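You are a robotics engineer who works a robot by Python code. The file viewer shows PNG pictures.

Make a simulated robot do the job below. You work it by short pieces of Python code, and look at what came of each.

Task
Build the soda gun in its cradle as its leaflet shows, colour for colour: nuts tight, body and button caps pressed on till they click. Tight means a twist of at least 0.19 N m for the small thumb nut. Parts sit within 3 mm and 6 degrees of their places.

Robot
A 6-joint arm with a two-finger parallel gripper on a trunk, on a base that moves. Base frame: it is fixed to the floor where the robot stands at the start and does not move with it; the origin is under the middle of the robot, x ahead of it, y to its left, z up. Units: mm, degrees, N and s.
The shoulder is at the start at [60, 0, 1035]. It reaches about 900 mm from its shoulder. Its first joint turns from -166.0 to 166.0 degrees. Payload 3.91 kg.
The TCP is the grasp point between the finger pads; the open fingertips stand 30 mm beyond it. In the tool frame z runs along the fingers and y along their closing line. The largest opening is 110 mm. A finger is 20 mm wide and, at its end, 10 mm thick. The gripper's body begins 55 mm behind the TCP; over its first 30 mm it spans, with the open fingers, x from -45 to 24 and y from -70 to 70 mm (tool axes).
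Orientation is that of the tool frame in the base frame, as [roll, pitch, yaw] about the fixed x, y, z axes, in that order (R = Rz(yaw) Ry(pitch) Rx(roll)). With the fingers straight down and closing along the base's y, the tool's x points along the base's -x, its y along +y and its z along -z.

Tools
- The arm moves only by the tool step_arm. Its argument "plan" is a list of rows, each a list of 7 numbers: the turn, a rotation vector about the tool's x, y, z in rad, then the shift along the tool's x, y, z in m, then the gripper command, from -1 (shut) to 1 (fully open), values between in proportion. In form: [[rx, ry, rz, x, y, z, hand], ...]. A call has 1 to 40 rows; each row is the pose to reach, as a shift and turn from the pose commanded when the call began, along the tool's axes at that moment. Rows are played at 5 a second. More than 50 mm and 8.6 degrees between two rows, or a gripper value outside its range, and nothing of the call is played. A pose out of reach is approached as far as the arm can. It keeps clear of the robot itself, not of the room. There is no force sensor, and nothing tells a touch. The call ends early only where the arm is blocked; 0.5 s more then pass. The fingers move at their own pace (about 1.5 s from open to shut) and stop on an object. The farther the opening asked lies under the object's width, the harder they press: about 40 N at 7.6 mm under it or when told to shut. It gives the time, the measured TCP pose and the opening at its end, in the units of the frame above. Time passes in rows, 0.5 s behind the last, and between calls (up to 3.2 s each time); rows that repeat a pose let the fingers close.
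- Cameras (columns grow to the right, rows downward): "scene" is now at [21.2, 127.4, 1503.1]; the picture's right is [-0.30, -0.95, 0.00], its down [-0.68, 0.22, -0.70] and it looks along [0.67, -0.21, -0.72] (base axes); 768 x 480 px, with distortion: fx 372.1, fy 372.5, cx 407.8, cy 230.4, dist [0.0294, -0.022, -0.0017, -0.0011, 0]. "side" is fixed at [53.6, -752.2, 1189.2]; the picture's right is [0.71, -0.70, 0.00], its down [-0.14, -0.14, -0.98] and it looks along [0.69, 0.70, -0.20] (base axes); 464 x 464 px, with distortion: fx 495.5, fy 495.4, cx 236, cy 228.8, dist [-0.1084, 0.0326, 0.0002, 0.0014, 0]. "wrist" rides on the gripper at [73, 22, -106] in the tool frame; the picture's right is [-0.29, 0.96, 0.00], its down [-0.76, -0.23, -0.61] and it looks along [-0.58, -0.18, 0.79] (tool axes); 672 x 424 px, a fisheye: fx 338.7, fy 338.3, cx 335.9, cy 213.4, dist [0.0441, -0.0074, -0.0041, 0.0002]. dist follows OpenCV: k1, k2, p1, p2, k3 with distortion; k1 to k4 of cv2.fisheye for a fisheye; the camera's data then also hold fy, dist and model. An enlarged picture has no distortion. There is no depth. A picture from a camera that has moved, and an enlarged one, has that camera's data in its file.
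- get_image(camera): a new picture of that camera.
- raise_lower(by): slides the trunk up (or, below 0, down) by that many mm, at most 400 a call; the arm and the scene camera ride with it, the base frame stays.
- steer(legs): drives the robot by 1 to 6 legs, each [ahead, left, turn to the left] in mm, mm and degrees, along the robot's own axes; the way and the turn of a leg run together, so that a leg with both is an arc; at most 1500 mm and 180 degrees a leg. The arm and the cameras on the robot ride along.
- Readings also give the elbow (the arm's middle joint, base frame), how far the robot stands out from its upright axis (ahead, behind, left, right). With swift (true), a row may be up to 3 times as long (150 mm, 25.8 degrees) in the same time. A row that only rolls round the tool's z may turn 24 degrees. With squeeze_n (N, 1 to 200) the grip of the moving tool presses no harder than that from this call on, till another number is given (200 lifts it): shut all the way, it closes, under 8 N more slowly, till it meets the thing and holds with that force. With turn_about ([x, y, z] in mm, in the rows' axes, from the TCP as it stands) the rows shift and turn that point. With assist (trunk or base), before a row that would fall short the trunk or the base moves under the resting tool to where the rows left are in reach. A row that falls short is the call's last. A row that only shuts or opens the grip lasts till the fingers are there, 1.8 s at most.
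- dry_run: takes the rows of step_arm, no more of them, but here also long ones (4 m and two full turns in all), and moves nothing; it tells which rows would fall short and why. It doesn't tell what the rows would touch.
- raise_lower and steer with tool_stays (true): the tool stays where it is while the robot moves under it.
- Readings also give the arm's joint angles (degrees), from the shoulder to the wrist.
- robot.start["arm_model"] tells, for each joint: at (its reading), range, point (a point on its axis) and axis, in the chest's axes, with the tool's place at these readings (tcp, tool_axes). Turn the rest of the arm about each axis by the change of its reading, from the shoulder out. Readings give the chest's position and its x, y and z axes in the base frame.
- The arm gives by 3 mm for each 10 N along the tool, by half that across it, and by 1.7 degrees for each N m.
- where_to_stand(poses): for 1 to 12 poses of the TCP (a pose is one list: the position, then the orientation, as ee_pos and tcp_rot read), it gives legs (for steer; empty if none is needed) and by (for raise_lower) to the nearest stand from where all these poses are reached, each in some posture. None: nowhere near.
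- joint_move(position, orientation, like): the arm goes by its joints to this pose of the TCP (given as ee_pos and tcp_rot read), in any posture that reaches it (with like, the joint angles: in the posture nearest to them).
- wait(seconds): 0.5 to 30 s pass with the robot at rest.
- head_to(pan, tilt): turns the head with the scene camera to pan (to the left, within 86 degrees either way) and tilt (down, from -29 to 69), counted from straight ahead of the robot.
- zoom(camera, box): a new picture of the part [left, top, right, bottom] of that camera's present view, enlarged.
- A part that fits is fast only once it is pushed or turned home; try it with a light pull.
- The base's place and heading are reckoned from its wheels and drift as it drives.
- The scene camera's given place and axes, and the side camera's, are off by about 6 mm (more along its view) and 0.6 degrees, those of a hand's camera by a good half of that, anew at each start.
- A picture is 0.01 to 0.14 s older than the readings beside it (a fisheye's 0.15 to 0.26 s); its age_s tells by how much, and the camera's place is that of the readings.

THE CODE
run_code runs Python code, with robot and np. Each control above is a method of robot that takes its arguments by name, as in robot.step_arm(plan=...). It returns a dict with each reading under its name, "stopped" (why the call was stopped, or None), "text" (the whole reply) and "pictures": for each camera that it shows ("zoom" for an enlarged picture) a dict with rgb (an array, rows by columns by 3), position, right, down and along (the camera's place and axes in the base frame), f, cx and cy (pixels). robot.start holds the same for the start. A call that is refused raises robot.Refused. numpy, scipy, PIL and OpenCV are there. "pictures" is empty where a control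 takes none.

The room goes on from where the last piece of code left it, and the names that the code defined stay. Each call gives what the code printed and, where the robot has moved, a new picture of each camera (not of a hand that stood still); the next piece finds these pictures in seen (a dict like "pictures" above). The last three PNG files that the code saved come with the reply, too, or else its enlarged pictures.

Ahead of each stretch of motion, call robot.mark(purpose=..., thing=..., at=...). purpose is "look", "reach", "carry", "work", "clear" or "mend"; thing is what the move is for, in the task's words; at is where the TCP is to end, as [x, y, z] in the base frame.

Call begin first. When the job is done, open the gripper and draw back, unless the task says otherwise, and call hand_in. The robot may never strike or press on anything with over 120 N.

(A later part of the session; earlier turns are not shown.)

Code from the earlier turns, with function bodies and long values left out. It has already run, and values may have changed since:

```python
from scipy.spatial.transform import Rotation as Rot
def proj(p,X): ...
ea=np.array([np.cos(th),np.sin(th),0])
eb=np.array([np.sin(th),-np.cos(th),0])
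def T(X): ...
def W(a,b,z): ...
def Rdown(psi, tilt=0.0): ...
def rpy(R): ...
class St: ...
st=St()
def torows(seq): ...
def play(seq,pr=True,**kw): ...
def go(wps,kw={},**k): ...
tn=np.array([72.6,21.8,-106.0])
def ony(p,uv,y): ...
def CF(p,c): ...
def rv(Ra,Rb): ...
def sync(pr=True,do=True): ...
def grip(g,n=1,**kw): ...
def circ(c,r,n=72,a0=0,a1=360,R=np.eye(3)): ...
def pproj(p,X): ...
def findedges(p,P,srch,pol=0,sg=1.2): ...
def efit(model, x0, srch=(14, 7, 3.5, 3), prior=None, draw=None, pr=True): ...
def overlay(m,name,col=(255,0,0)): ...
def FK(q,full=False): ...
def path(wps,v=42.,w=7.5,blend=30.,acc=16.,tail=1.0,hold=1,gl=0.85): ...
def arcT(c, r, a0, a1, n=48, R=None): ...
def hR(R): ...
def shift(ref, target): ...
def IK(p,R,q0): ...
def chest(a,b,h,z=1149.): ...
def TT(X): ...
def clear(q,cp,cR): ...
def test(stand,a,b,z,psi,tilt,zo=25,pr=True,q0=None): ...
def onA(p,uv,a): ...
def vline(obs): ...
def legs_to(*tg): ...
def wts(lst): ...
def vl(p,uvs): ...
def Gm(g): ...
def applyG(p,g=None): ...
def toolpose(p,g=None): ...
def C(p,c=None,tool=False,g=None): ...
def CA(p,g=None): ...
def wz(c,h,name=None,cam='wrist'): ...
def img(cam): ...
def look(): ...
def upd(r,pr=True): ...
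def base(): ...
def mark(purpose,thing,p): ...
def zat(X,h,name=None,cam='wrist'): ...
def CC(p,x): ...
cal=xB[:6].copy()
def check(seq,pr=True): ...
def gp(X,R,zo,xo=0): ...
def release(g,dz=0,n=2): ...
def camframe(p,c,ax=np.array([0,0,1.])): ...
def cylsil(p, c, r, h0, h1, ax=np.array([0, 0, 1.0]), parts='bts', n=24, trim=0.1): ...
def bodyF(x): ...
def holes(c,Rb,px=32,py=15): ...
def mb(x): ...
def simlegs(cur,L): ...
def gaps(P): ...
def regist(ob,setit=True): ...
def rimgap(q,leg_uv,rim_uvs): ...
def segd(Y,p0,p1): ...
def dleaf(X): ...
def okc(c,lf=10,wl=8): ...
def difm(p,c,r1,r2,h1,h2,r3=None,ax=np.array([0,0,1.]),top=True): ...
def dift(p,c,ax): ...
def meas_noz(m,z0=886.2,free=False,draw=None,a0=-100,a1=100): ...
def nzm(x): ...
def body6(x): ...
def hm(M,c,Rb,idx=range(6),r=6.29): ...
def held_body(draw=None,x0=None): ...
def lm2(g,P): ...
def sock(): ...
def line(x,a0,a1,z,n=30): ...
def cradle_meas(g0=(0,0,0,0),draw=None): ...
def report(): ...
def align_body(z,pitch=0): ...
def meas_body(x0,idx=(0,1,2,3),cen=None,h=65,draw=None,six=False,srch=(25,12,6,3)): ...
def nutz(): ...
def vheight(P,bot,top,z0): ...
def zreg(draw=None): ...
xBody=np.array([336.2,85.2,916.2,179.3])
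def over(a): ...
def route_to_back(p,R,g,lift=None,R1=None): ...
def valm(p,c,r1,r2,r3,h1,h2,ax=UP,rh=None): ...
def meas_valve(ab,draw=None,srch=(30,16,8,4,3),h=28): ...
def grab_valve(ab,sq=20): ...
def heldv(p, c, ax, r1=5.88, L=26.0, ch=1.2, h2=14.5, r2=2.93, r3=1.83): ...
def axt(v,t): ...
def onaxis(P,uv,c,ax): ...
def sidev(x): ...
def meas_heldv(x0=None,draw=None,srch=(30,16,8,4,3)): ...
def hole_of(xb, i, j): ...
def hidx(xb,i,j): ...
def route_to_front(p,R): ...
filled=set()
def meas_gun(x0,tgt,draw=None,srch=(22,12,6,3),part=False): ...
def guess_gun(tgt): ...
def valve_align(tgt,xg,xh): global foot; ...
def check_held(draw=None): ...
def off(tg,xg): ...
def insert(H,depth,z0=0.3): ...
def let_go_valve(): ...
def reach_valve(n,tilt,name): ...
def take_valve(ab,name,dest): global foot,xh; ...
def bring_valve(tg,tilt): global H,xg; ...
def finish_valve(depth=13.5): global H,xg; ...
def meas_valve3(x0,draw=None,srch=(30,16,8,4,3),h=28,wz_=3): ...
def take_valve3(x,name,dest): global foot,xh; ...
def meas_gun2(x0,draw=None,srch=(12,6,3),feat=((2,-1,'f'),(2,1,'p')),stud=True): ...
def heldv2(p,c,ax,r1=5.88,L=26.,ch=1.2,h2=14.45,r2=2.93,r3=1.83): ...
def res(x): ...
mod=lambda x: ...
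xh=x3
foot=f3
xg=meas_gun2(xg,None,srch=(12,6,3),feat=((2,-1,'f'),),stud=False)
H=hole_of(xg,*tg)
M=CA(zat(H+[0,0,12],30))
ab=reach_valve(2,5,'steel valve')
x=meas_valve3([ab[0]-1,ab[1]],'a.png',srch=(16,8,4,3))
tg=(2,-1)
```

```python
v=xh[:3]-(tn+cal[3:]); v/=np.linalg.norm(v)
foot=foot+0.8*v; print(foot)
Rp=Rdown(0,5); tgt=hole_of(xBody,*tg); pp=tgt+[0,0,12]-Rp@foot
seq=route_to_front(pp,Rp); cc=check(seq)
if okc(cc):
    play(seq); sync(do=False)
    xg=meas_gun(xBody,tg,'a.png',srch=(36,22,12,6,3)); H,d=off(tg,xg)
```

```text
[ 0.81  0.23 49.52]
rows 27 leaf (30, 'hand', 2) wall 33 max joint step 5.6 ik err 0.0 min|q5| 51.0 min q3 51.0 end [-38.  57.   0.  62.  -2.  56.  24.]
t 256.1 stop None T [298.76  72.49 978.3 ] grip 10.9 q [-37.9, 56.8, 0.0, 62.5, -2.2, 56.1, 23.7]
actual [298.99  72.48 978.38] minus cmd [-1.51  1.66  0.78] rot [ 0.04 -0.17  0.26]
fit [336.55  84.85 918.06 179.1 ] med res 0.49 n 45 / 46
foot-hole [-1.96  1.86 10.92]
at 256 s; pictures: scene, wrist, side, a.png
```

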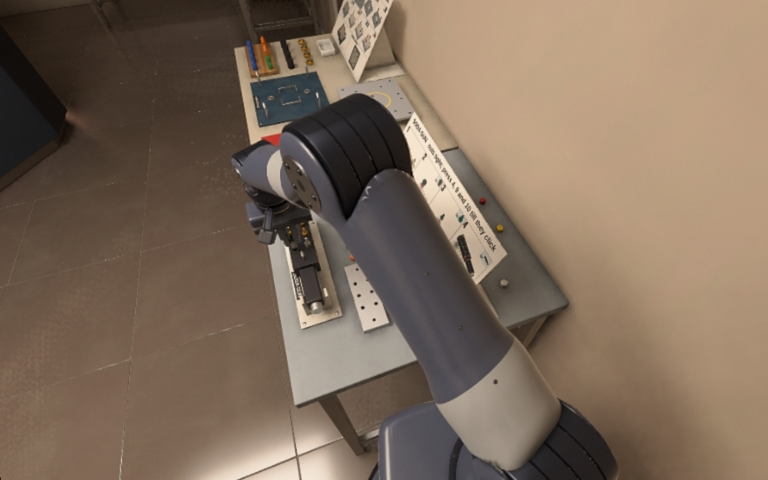

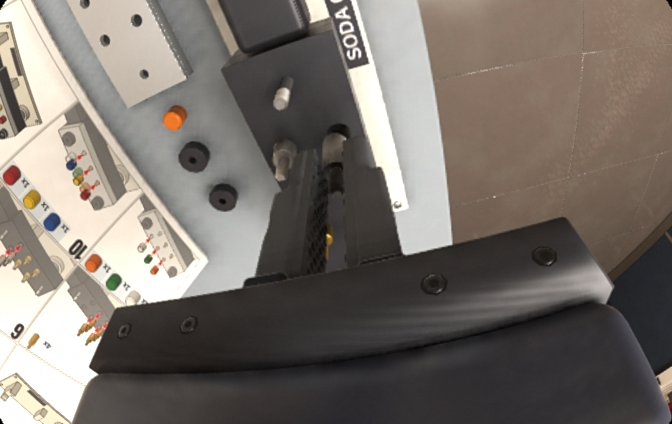

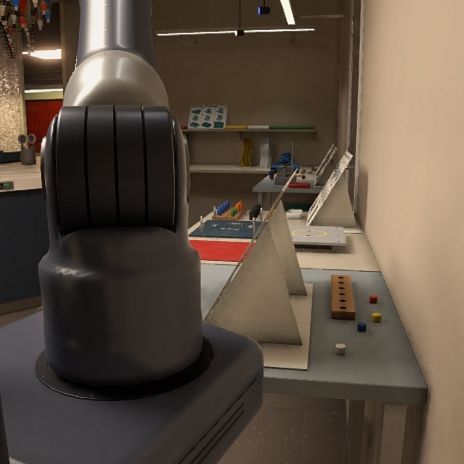

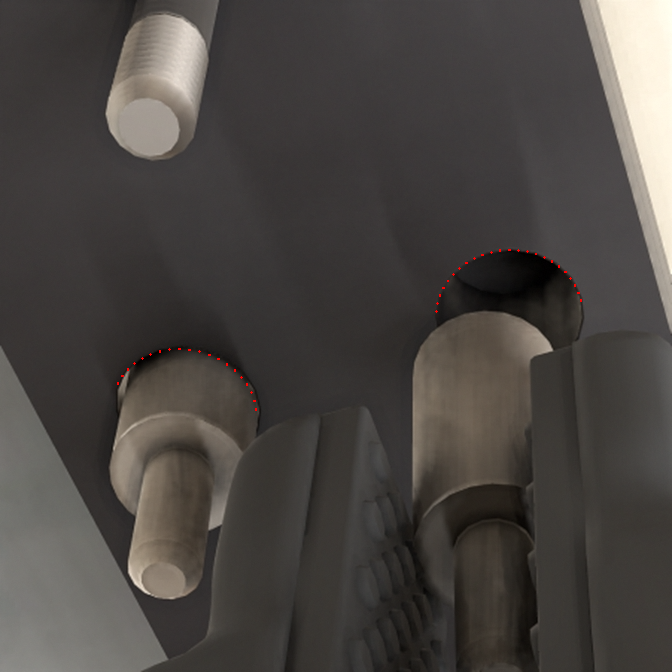

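```python
def meas_gun3(x0,z0,draw=None,srch=(22,12,6,3)):
    wr=CA(st.w); U=np.array([proj(wr,hole_of(x0,2,j)) for j in(-1,1)]); cen=U.mean(0); M=CA(wz(cen,55))
    def m(x):
        o=[]
        for j in(-1,1):
            hh=hole_of(x,2,j); F,_d=camframe(M,hh); o.append((M,circ(hh,6.29,24,-75,75,F),0))
        return o
    return efit(m,x0[:4],srch=srch,draw=draw,prior=lambda x:[(x[3]-179.2)*6,(x[2]-z0)*2.5])
xg=meas_gun3(xg,916.6); H,d=off(tg,xg)
go([(shift(foot,H+[0,0,2.5]),None,None)],hold=2); sync(do=False)
xg=meas_gun3(xg,916.6,'a.png'); H,d=off(tg,xg); s=check_held()
z=zat(H+[0,0,3],22,'b.png')
```

```text
fit [336.63  84.83 917.97 179.08] med res 0.48 n 50 / 50
foot-hole [-2.03  1.86 11.  ]
t 257.3 stop None T [303.87  70.64 968.8 ] grip 10.9 q [-37.9, 58.3, 0.0, 61.2, -2.2, 55.9, 23.8]
actual [303.33  68.73 968.85] minus cmd [ 0.78 -0.23 -0.24] rot [ 0.08 -0.17  0.18]
fit [336.42  83.41 917.06 179.23] med res 0.51 n 50 / 50
foot-hole [ 2.46 -0.42  2.38]
held shift [-0.01 -0.04]
at 257 s; pictures: scene, wrist, side, a.png, b.png
```

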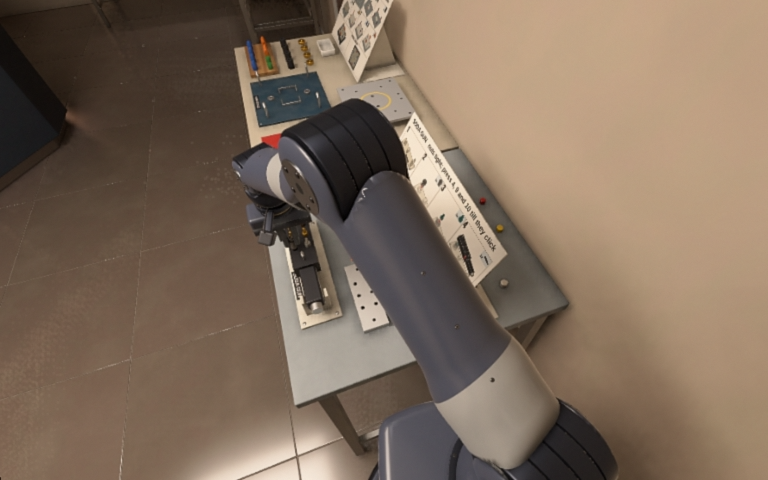

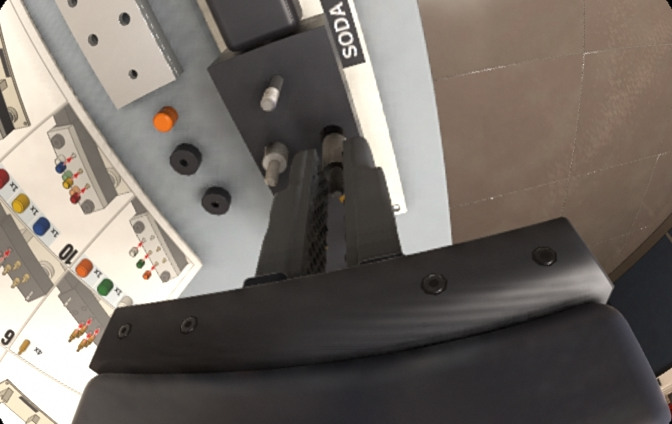

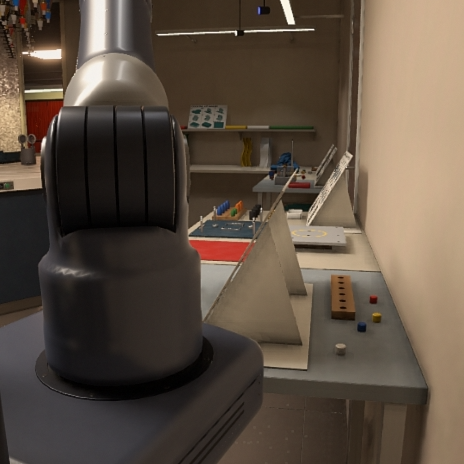

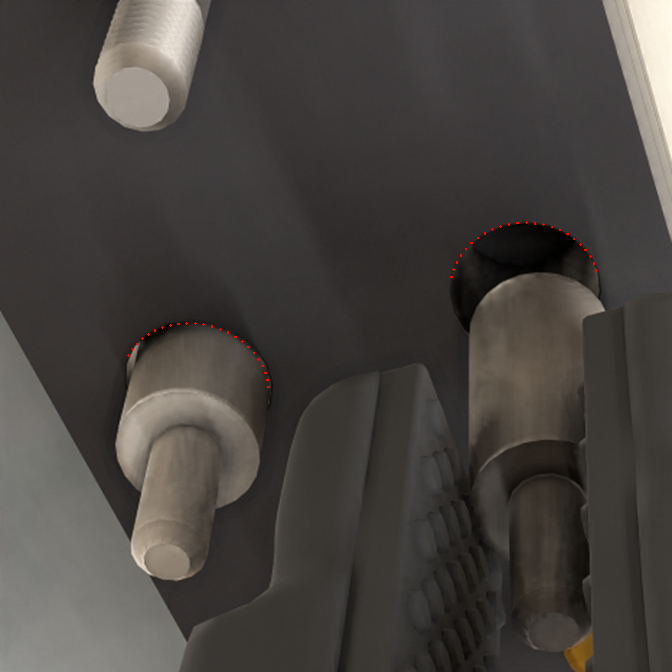

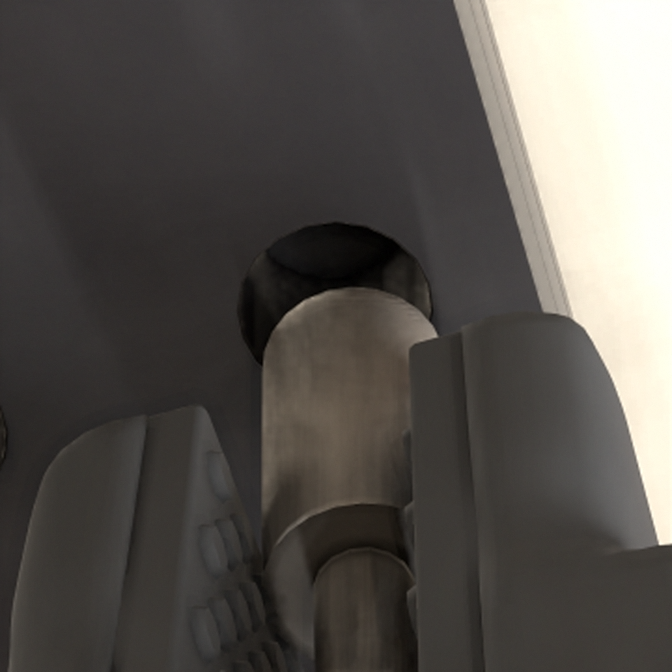

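```python
go([(shift(foot,H+[0,0,1.8]),None,None)],v=3,hold=2); sync(do=False)
xg=meas_gun3(xg,916.6,None); H,d=off(tg,xg)
z=zat(H+[0,0,3],22,'b.png')
```

```text
t 258.1 stop None T [298.65  70.86 968.9 ] grip 10.9 q [-38.0, 57.8, 0.0, 62.2, -2.2, 55.4, 23.8]
actual [299.2   71.12 970.4 ] minus cmd [-0.87  1.74  1.89] rot [ 0.08 -0.14  0.23]
fit [335.41  84.88 919.18 179.19] med res 0.5 n 50 / 50
foot-hole [-0.61  0.47  1.82]
at 258 s; pictures: scene, wrist, side, b.png
```

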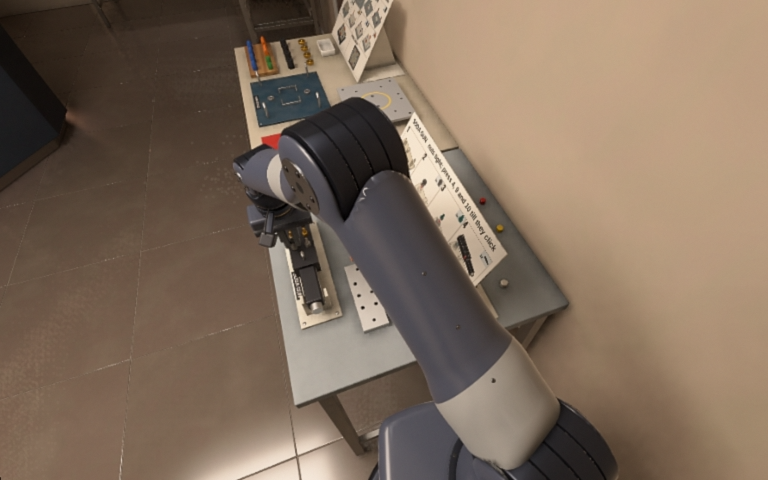

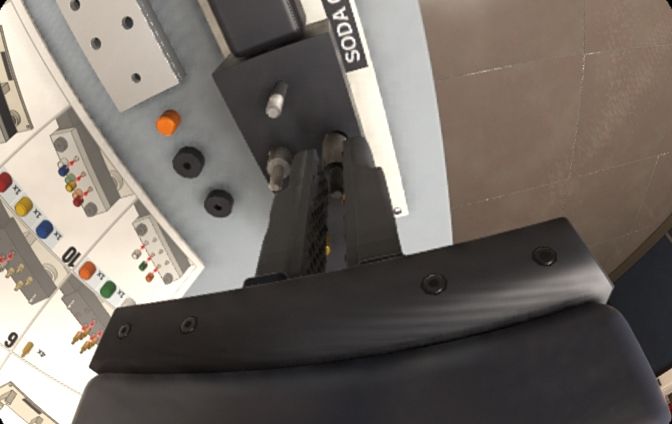

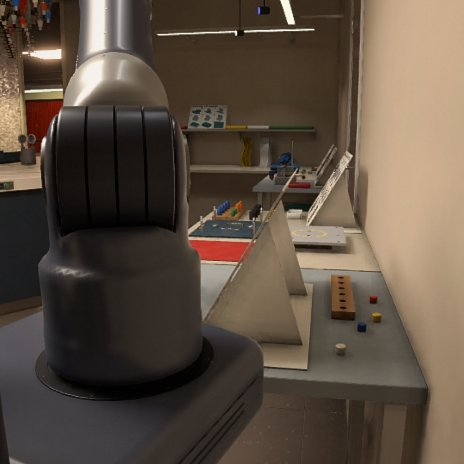

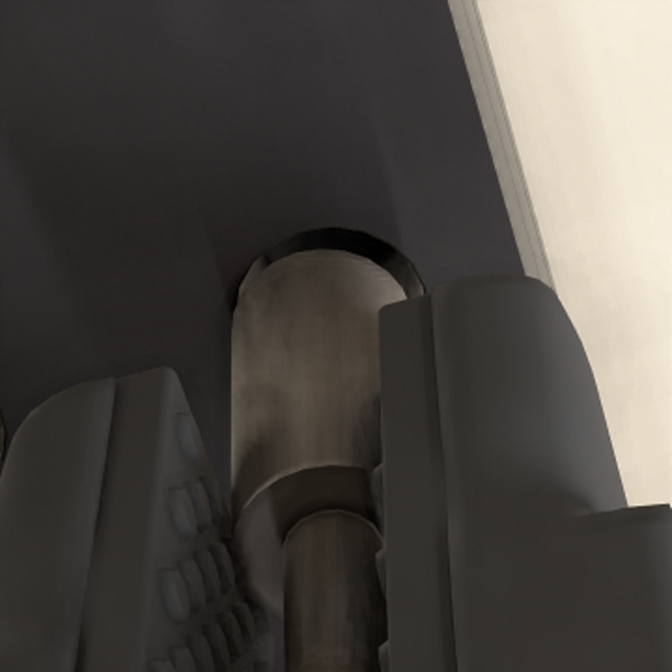

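```python
p0=st.cp+0.25*ea-0.4*eb-[0,0,1]
go([(p0,None,None),(p0-[0,0,5],None,None)],v=3,blend=.3,hold=1); sync(do=False)
xg=meas_gun3(xg,916.6,None); H,d=off(tg,xg); s=check_held(); z=zat(H+[0,0,8],26,'b.png')
if d[2]<-2.6 and np.abs(s).max()<0.5:
    go([(st.cp-[0,0,14+d[2]],None,None)],v=5,hold=0)
    mark('clear','steel valve',st.cp+[0,0,45])
    play([(st.cp,st.cR,20)]*3,pr=False); sync(do=False); filled.add(tg)
    xg=meas_gun3(xg,916.6,None); H=hole_of(xg,*tg)
    M=CA(zat(H+[0,0,12],30))
    y=efit(lambda y:valm(M,H+y[0]*ea+y[1]*eb,5.88,2.93,1.83,y[2],y[2]+14.45),[0,0,10],srch=(30,16,8,4,3),draw='c.png',prior=lambda y:[y[0]*8,y[1]*3])
```

```text
t 259.0 stop None T [301.02  69.68 964.6 ] grip 10.9 q [-38.1, 58.6, 0.0, 61.8, -2.2, 55.1, 23.9]
actual [301.68  69.02 964.33] minus cmd [1.35 0.04 1.82] rot [ 0.01 -0.21  0.22]
fit [337.97  84.2  916.73 179.29] med res 0.78 n 47 / 50
foot-hole [-0.78 -0.84 -1.81]
held shift [-0.02 -0.11]
at 259 s; pictures: scene, wrist, side, b.png
```

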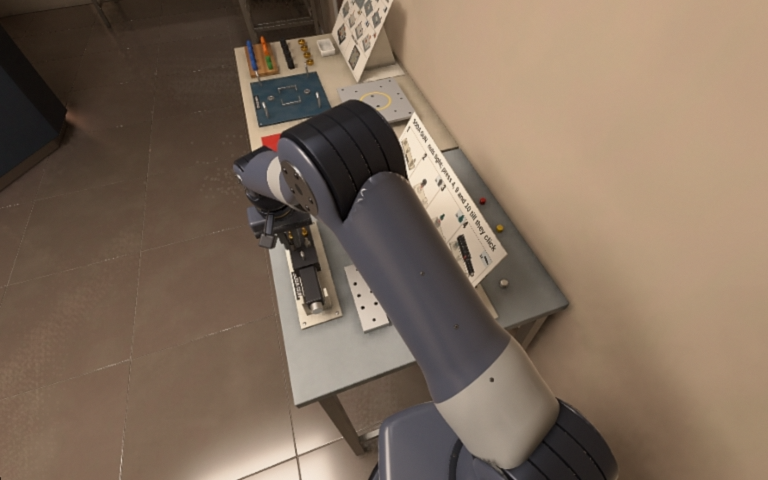

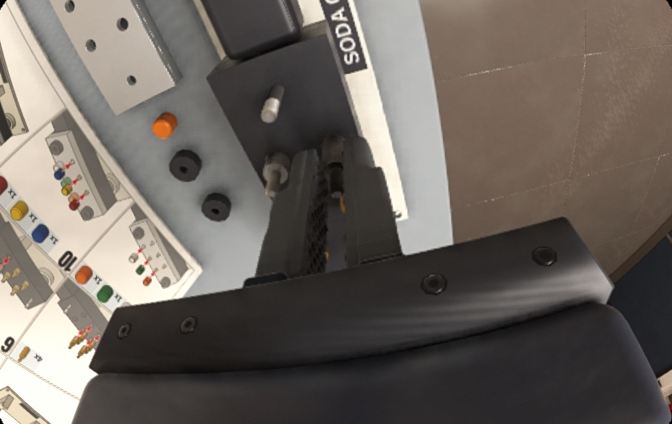

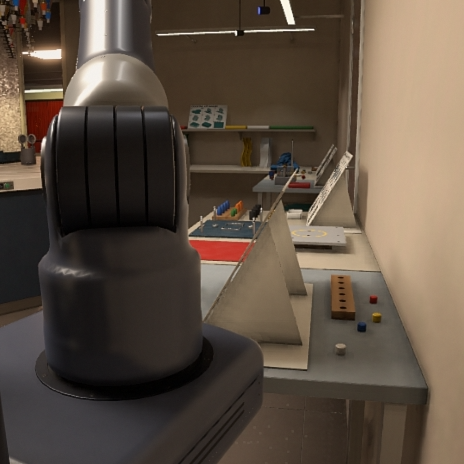

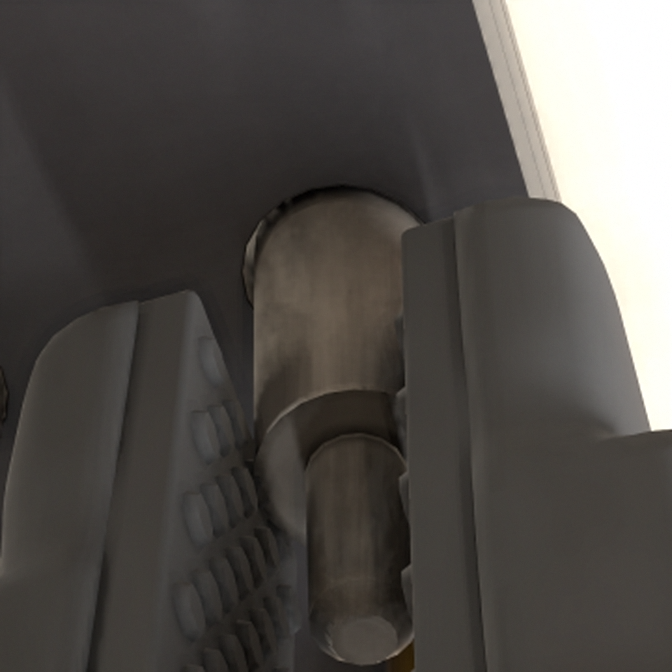

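```python
Zt=zat(H+[0,0,8],26); Mt=C(Zt,tool=True)
im=np.clip((Zt['rgb'].astype(float)/255)**0.6*255*1.2,0,255).astype(np.uint8); Mt['rgb']=im
overlay(heldv(Mt,xh[:3],axt(st.vz,xh[3:5]),h2=14.45),'a.png')
```

```text
at 259 s; pictures: a.png
```

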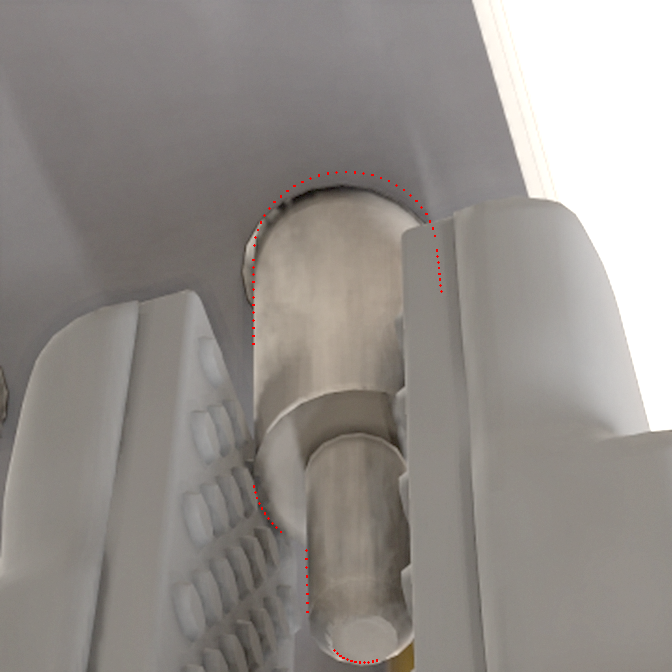

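```python
go([(st.cp+0.3*eb-[0,0,10.5],None,None)],v=5,hold=0)
s=None; look(); s=check_held()
if np.abs(s).max()<0.6:
    mark('clear','steel valve',st.cp+[0,0,45])
    play([(st.cp,st.cR,20)]*3,pr=False); sync(do=False); filled.add(tg)
    xg=meas_gun3([336.5,84.5,917,179.2],916.6,None); H=hole_of(xg,*tg)
    M=CA(zat(H+[0,0,12],30))
    y=efit(lambda y:valm(M,H+y[0]*ea+y[1]*eb,5.88,2.93,1.83,y[2],y[2]+14.45),[0,0,10],srch=(30,16,8,4,3),draw='c.png',prior=lambda y:[y[0]*8,y[1]*3])
```

```text
t 260.3 stop None T [299.46  70.2  954.5 ] grip 10.9 q [-38.0, 59.5, 0.0, 62.0, -2.2, 53.9, 23.9]
held shift [-0.03 -0.1 ]
actual [302.01  69.87 952.87] minus cmd [1.69 0.59 0.86] rot [-0.   -0.18  0.21]
fit [338.34  85.09 916.71 180.34] med res 0.55 n 42 / 50
fit [-1.31 -0.24 11.48] med res 0.52 n 66 / 66
at 261 s; pictures: scene, wrist, side, c.png
```

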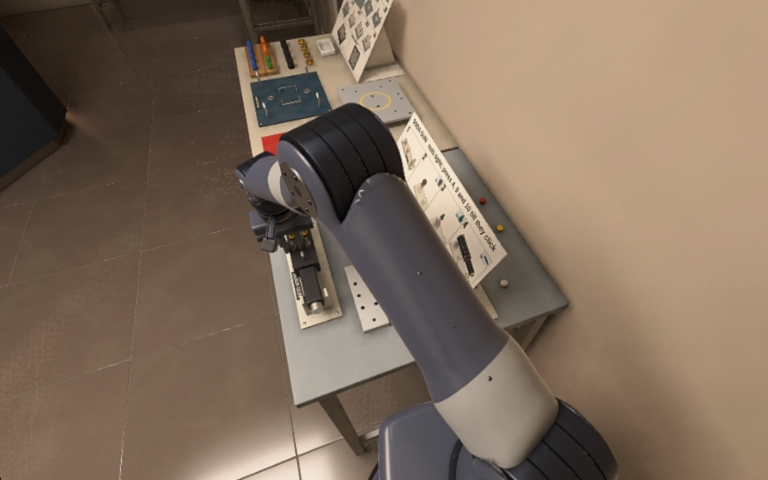

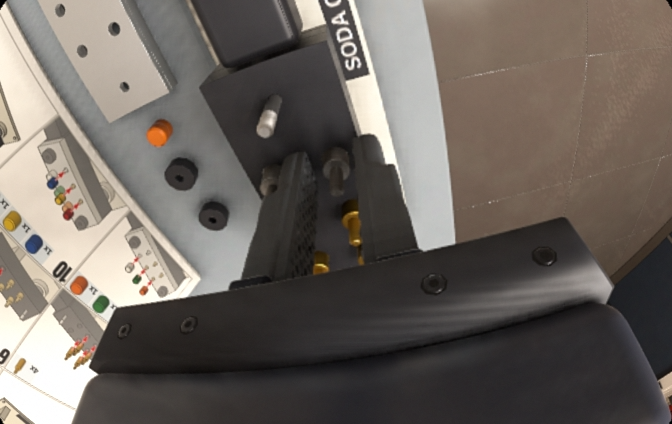

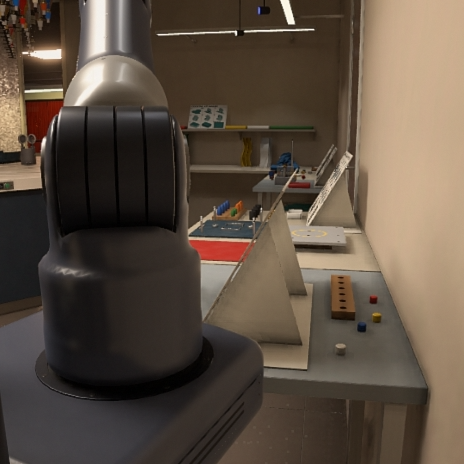

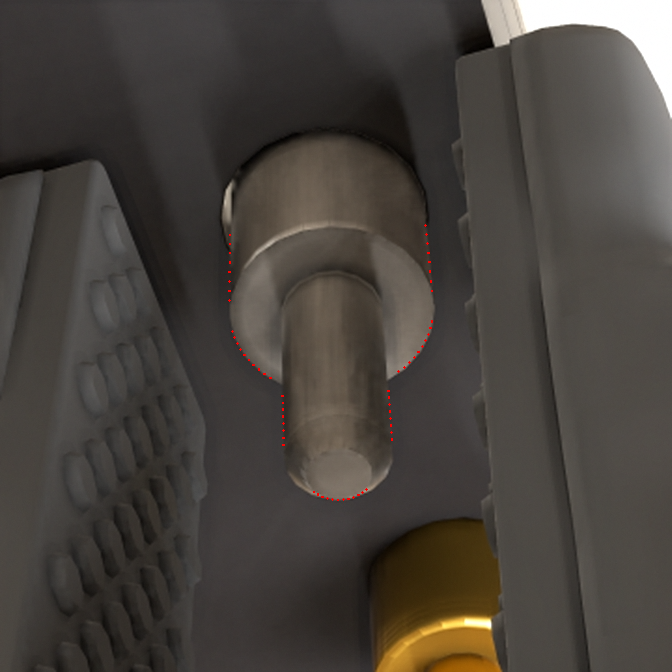

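```python
Rp=Rdown(-0.6,0); pgP=W(176.7,191,876); pre=pgP+[0,0,34]
seq=path([(st.cp+[0,0,52],None,22),(W(200,168,995),Rp,72),(pre+[0,0,30],Rp,72),(pre,Rp,72)],hold=2,blend=20); cc=check(seq)
if okc(cc):
    mark('reach','grey plate',pgP); play(seq); sync(do=False)
    z=zat(W(160,191,857),120,'a.png')
```

```text
rows 14 leaf (13, 'tip', 11) wall 270 max joint step 8.1 ik err 0.0 min|q5| 35.0 min q3 62.0 end [-29.  50.   0.  95.   0.  35.  13.]
t 264.1 stop None T [176.44 191.76 913.4 ] grip 72.5 q [-28.8, 49.7, 0.0, 94.5, -0.1, 35.7, 13.0]
actual [177.07 191.   911.28] minus cmd [ 0.37 -0.    1.28] rot [-0.09 -0.12  0.09]
at 264 s; pictures: scene, wrist, side, a.png
```

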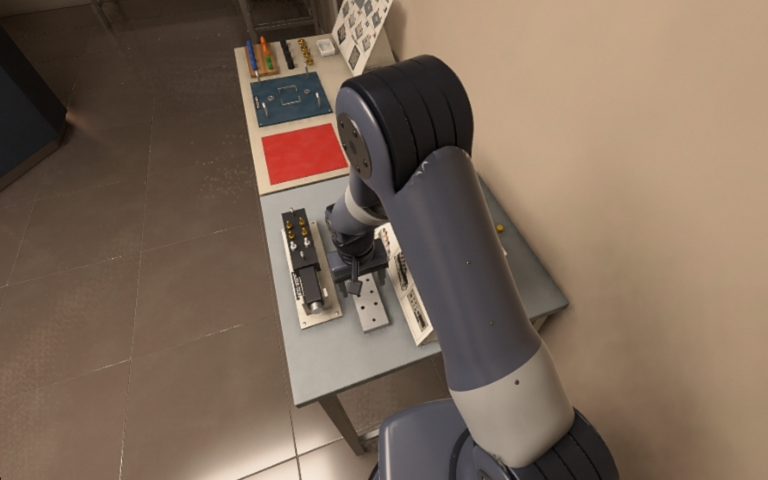

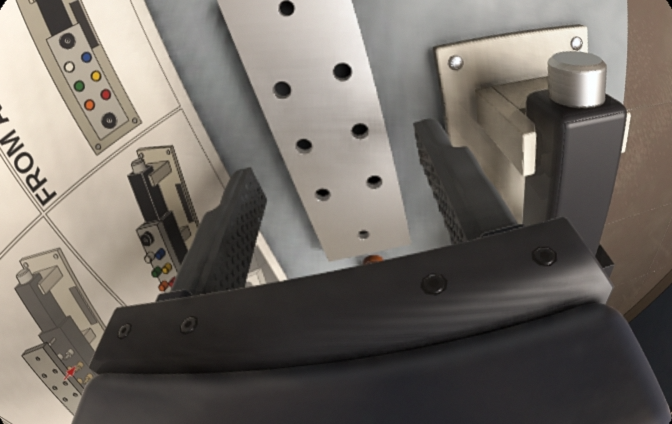

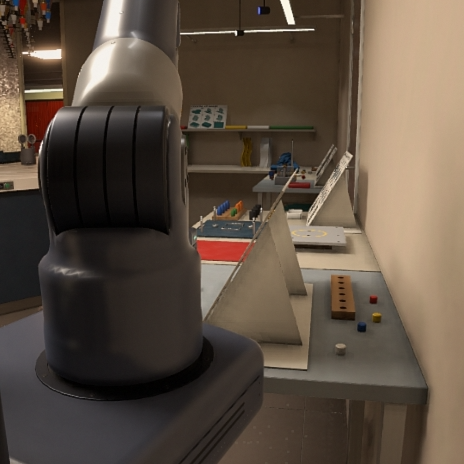

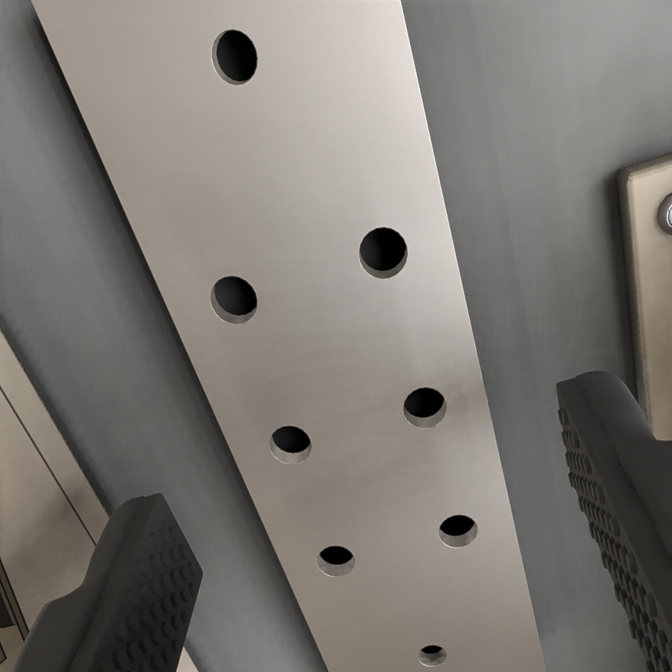

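```python
def platem(M,c,Rb,rv_=4.2,rs=3.4,e=68,ends=(-1,1),hw=None):
    o=[(M,circ(h,rv_,28,R=Rb),0) for h in holes(c,Rb)]+[(M,circ(c+Rb[:,0]*e*s,rs,24,R=Rb),0) for s in ends]
    if hw: o+=[(M,c+Rb[:,1]*hw*s+np.linspace(-50,50,24)[:,None]*Rb[:,0],0) for s in(-1,1)]
    return o
M=CA(zat(W(160,191,857),130))
xp=efit(lambda x:platem(M,*bodyF(x),x[4],x[5],x[6]),[176.7,191,858,179.4,4.1,3.4,68],srch=(16,8,4,3),draw='a.png')
xp6=efit(lambda x:platem(M,*body6(x[:6]),x[6],x[7],x[8],hw=x[9]),np.r_[xp[:4],0,0,xp[4:],28],srch=(6,4,3),draw='a.png')
```

```text
fit [177.93 193.3  848.44 179.31   3.92   3.37  68.38] med res 0.69 n 181 / 216
fit [177.28 193.21 850.69 179.66   1.61  -1.33   3.78   3.32  67.88  28.39] med res 0.9 n 239 / 264
at 264 s; pictures: a.png
```

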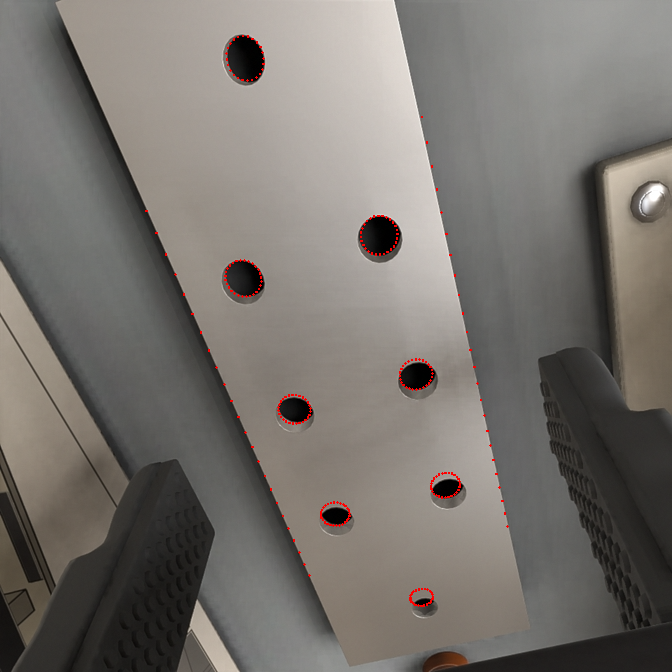

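```python
def platem2(M,c,Rb,rv_=4.2,rs=3.5,e=68,ends=(-1,1),hw=28,arc=85,idx=range(6),span=(-60,75),sides=(-1,1)):
    o=[]; Hs=holes(c,Rb)
    for h,r in [(Hs[i],rv_) for i in idx]+[(c+Rb[:,0]*e*s,rs) for s in ends]:
        F,_=camframe(M,h,Rb[:,2]); o.append((M,circ(h,r,20 if arc<150 else 32,-arc,arc,F),0))
    if hw: o+=[(M,c+Rb[:,1]*hw*s+np.linspace(*span,40)[:,None]*Rb[:,0],0) for s in sides]
    return o
xp=efit(lambda x:platem2(M,*bodyF(x),4.2,3.5,68,hw=28),[176.7,191,858,179.4],srch=(14,8,4,3),draw='a.png')
xq=efit(lambda x:platem2(M,*bodyF(x),x[4],x[5],x[6],hw=x[7],arc=175),np.r_[xp,4.2,3.5,68,28],srch=(2.5,2,2),draw='a.png')
xq6=efit(lambda x:platem2(M,*body6(x[:6]),x[6],x[7],x[8],hw=x[9],arc=175),np.r_[xq[:4],0,0,xq[4:]],srch=(2.5,2,2),draw='a.png')
```

```text
fit [177.29 193.08 853.35 179.4 ] med res 0.21 n 237 / 240
fit [177.47 193.07 853.44 179.37   4.4    3.6   67.98  27.97] med res 0.17 n 334 / 336
fit [177.42 193.06 853.58 179.39  -0.22  -0.14   4.4    3.59  67.95  27.95] med res 0.18 n 334 / 336
at 264 s; pictures: a.png
```

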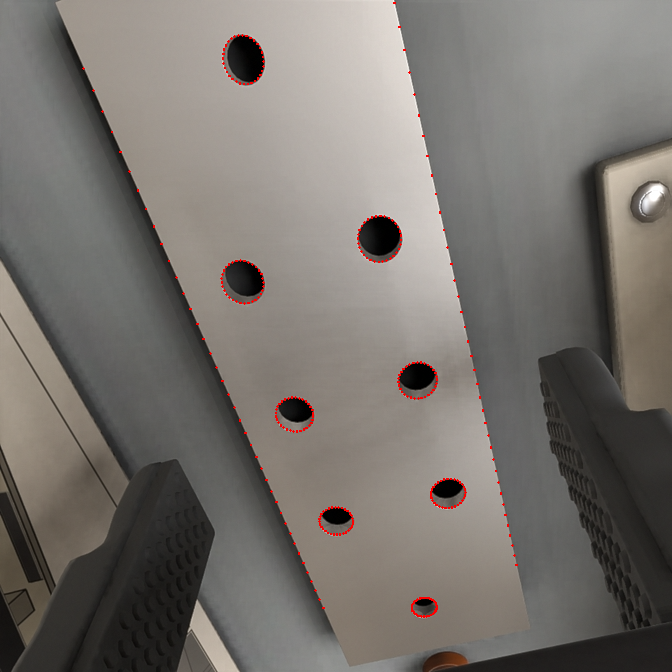

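```python
c,Rb=bodyF(xq)
for nm,h,r in [('stud near',c+Rb[:,0]*68,3.6),('stud far',c-Rb[:,0]*68,3.6),('v',holes(c,Rb)[2],4.4),('v',holes(c,Rb)[0],4.4)]:
    Mz=CA(zat(h,20)); F,_=camframe(Mz,h); best=[]
    for t0 in (2,3,4,6):
        y=efit(lambda y:[(Mz,circ(h-[0,0,y[0]],r,16,140,220,F),0)],[t0],srch=(25,12,6,3),pr=False); best.append(y[0].round(2))
    print(nm,best)
z=zat(c+Rb[:,0]*68,30,'a.png'); z=zat(W(176,191,850),60,'b.png',cam='scene')
```

```text
stud near [np.float64(4.7), np.float64(4.7), np.float64(4.7), np.float64(4.7)]
stud far [np.float64(4.86), np.float64(4.86), np.float64(4.86), np.float64(4.86)]
v [np.float64(4.71), np.float64(4.71), np.float64(4.71), np.float64(4.71)]
v [np.float64(4.76), np.float64(4.76), np.float64(4.76), np.float64(4.76)]
at 264 s; pictures: a.png, b.png
```

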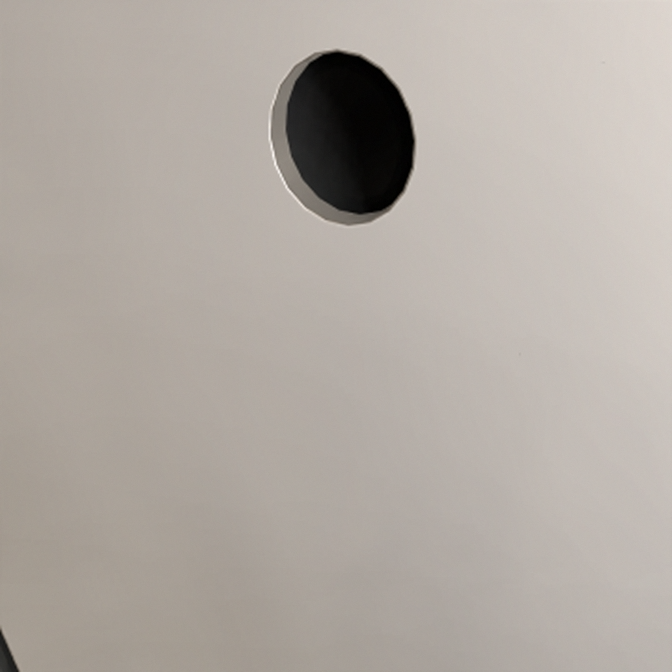

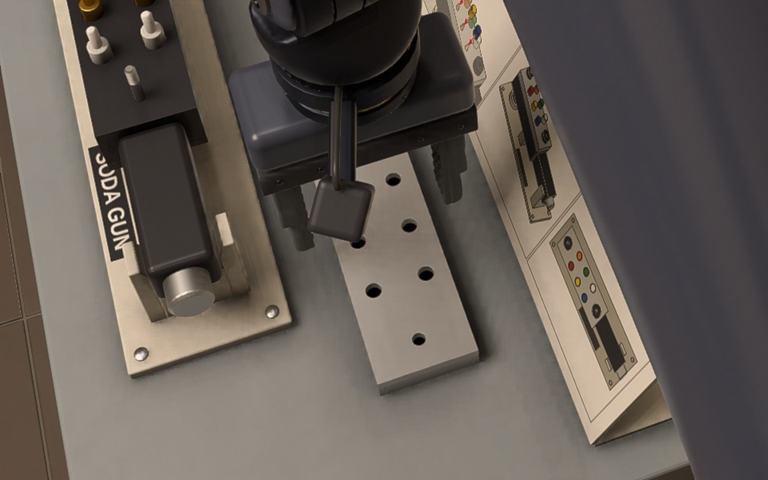

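```python
c,Rb=bodyF(xq); e=c+Rb[:,0]*85
Z=zat(e-[0,0,6],20,'b.png',cam='scene'); S=CA(Z)
for h in (0,10,12,14,16): print(h,pproj(S,[e+Rb[:,1]*28-[0,0,h],e-Rb[:,1]*28-[0,0,h]]).round(1).tolist())
```

```text
0 [[535.9, 170.2], [232.1, 273.7]]
10 [[538.0, 194.0], [237.3, 296.9]]
12 [[538.4, 198.8], [238.3, 301.4]]
14 [[538.9, 203.5], [239.3, 306.0]]
16 [[539.3, 208.1], [240.3, 310.6]]
at 264 s; pictures: b.png
```

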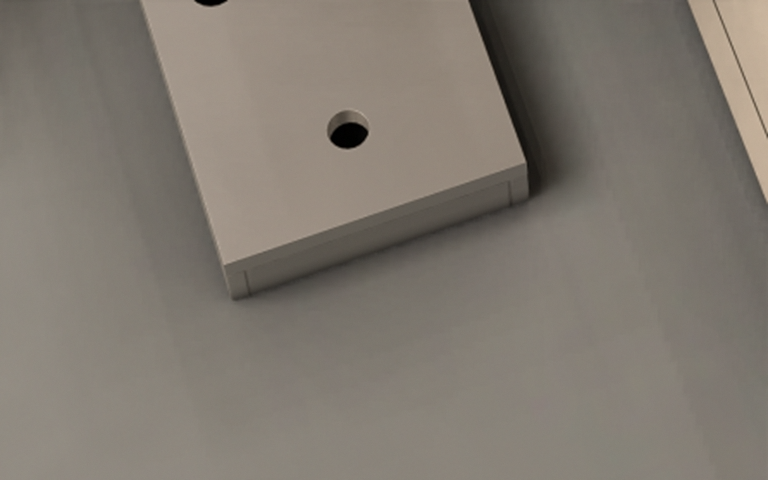

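```python
c,Rb=bodyF(xq)
pg=shift([0,0,21.5],c); Rp=Rot.from_rotvec([0,0,np.radians(-0.03)]).as_matrix()@st.cR
print(T(pg))
go([(pg+[0,0,18],None,68),(pg,None,66)],hold=1,blend=5); sync(do=False)
M=CA(zat(c+Rb[:,0]*10,130))
xq2=efit(lambda x:platem2(M,*bodyF(x),4.4,3.6,67.97,hw=27.96,ends=(-1,),span=(-60,45)),xq[:4],srch=(16,8,4,3),draw='a.png')
c2,Rb2=bodyF(xq2); print('in tool',st.aR.T@(c2-st.ap),st.aR.T@Rb2[:,0])
```

```text
[177.14 193.04 873.66]
t 265.5 stop None T [176.83 195.29 874.4 ] grip 66.2 q [-28.2, 55.0, 0.0, 93.8, 0.6, 31.2, 11.9]
actual [176.78 194.63 874.55] minus cmd [-0.36  1.59  0.89] rot [ 0.26 -0.12  0.17]
fit [177.06 193.64 853.72 179.32] med res 0.14 n 195 / 220
in tool [-0.33  0.9  20.83] [1. 0. 0.]
at 266 s; pictures: scene, wrist, side, a.png
```

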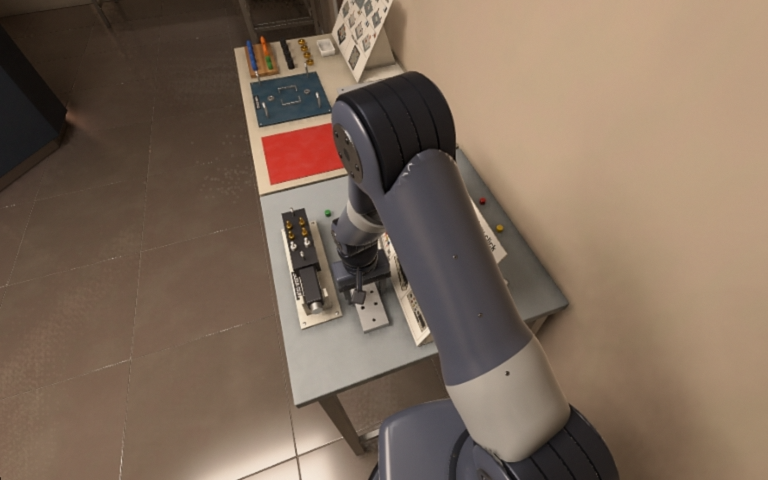

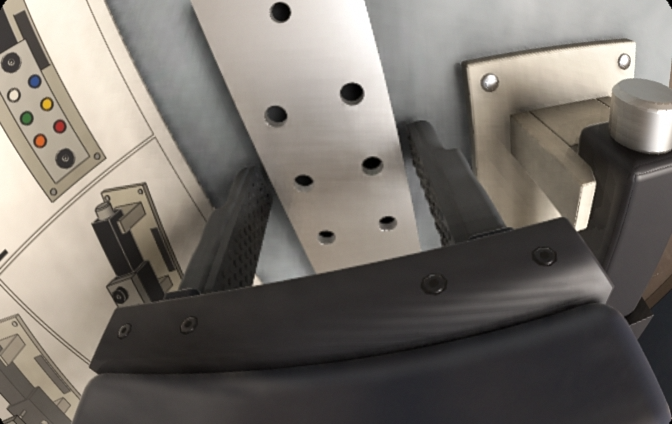

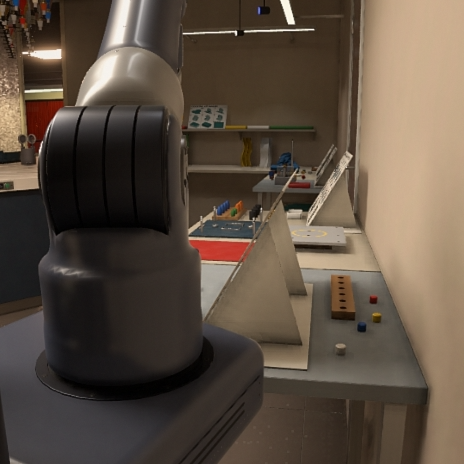

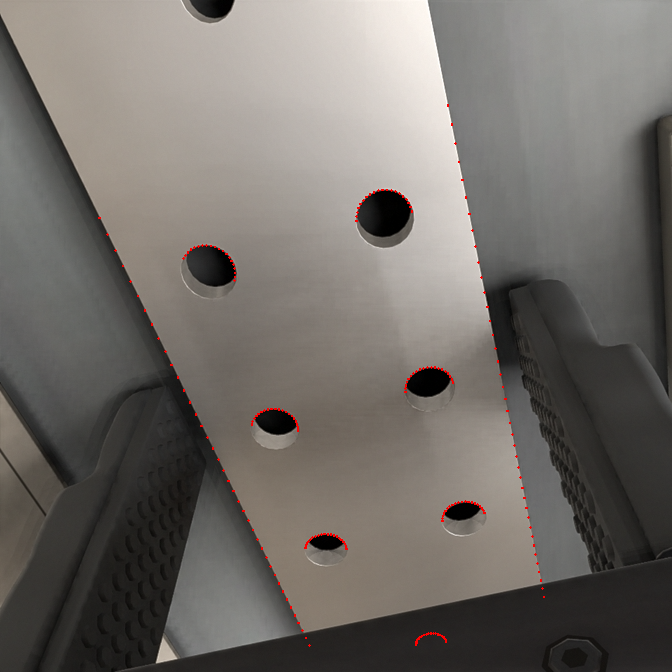

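```python
p=st.cp+st.cR[:,1]*0.7
play([(p,st.cR,66),(p,st.cR,0)],squeeze_n=40)
cg,Rg=bodyF([336.5,84.6,916.5,179.2])
Rp=Rdown(-0.8,0); hov=cg+[0,0,29+4+36.6]
mark('carry','grey plate',cg+[0,0,36.6])
seq=path([(st.cp+[0,0,130],None,None),(hov+[0,0,22],Rp,None),(hov,Rp,None)],v=34,blend=16,hold=2); cc=check(seq)
print([T(s[0]).round() for s in seq])
if cc[0]>0 and cc[3]<1:
    play(seq); sync(do=False)
    Zp=zat(st.ap+st.aR@[14,0,21],130); Mt=C(Zp,tool=True)
    def plT(x): 
        return np.array(x[:3]),Rot.from_rotvec(x[3:6],degrees=True).as_matrix()@np.diag([1.,-1,-1])
    xt=efit(lambda x:platem2(Mt,*plT(x),4.4,3.6,67.97,hw=27.96,ends=(),span=(-30,50)),[-.3,0,20.8,0,0,0],srch=(10,6,4,3),draw='a.png')
    z=zat(st.ap+st.aR@[68,0,21],30,'b.png')
```

```text
t 266.9 stop None T [177.   195.04 874.3 ] grip 55.7 q [-28.3, 55.0, 0.0, 93.7, 0.5, 31.4, 12.0]
rows 17 leaf (38, 'tip', 0) wall 270 max joint step 8.4 ik err 0.0 min|q5| 32.0 min q3 48.0 end [-35.  63.   0.  48.   0.  69.  19.]
[array([177., 192., 881.]), array([177., 192., 902.]), array([177., 192., 933.]), array([177., 192., 965.]), array([179., 191., 995.]), array([ 198.,  178., 1004.]), array([ 225.,  160., 1005.]), array([ 251.,  142., 1006.]), array([ 277.,  125., 1006.]), array([ 304.,  107., 1007.]), array([ 328.,   91., 1007.]), array([336.,  85., 998.]), array([336.,  85., 991.]), array([336.,  85., 987.]), array([336.,  85., 986.]), array([336.,  85., 986.]), array([336.,  85., 986.])]
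t 271.0 stop None T [336.84  85.79 988.4 ] grip 55.7 q [-34.7, 62.7, 0.0, 48.4, -0.1, 68.8, 18.9]
actual [337.06  87.   988.41] minus cmd [0.56 2.4  2.31] rot [-0.1   0.06 -0.06]
fit [-0.54 -0.09 20.1  -0.08 -0.38 -0.02] med res 0.2 n 198 / 200
at 271 s; pictures: scene, wrist, side, a.png, b.png
```

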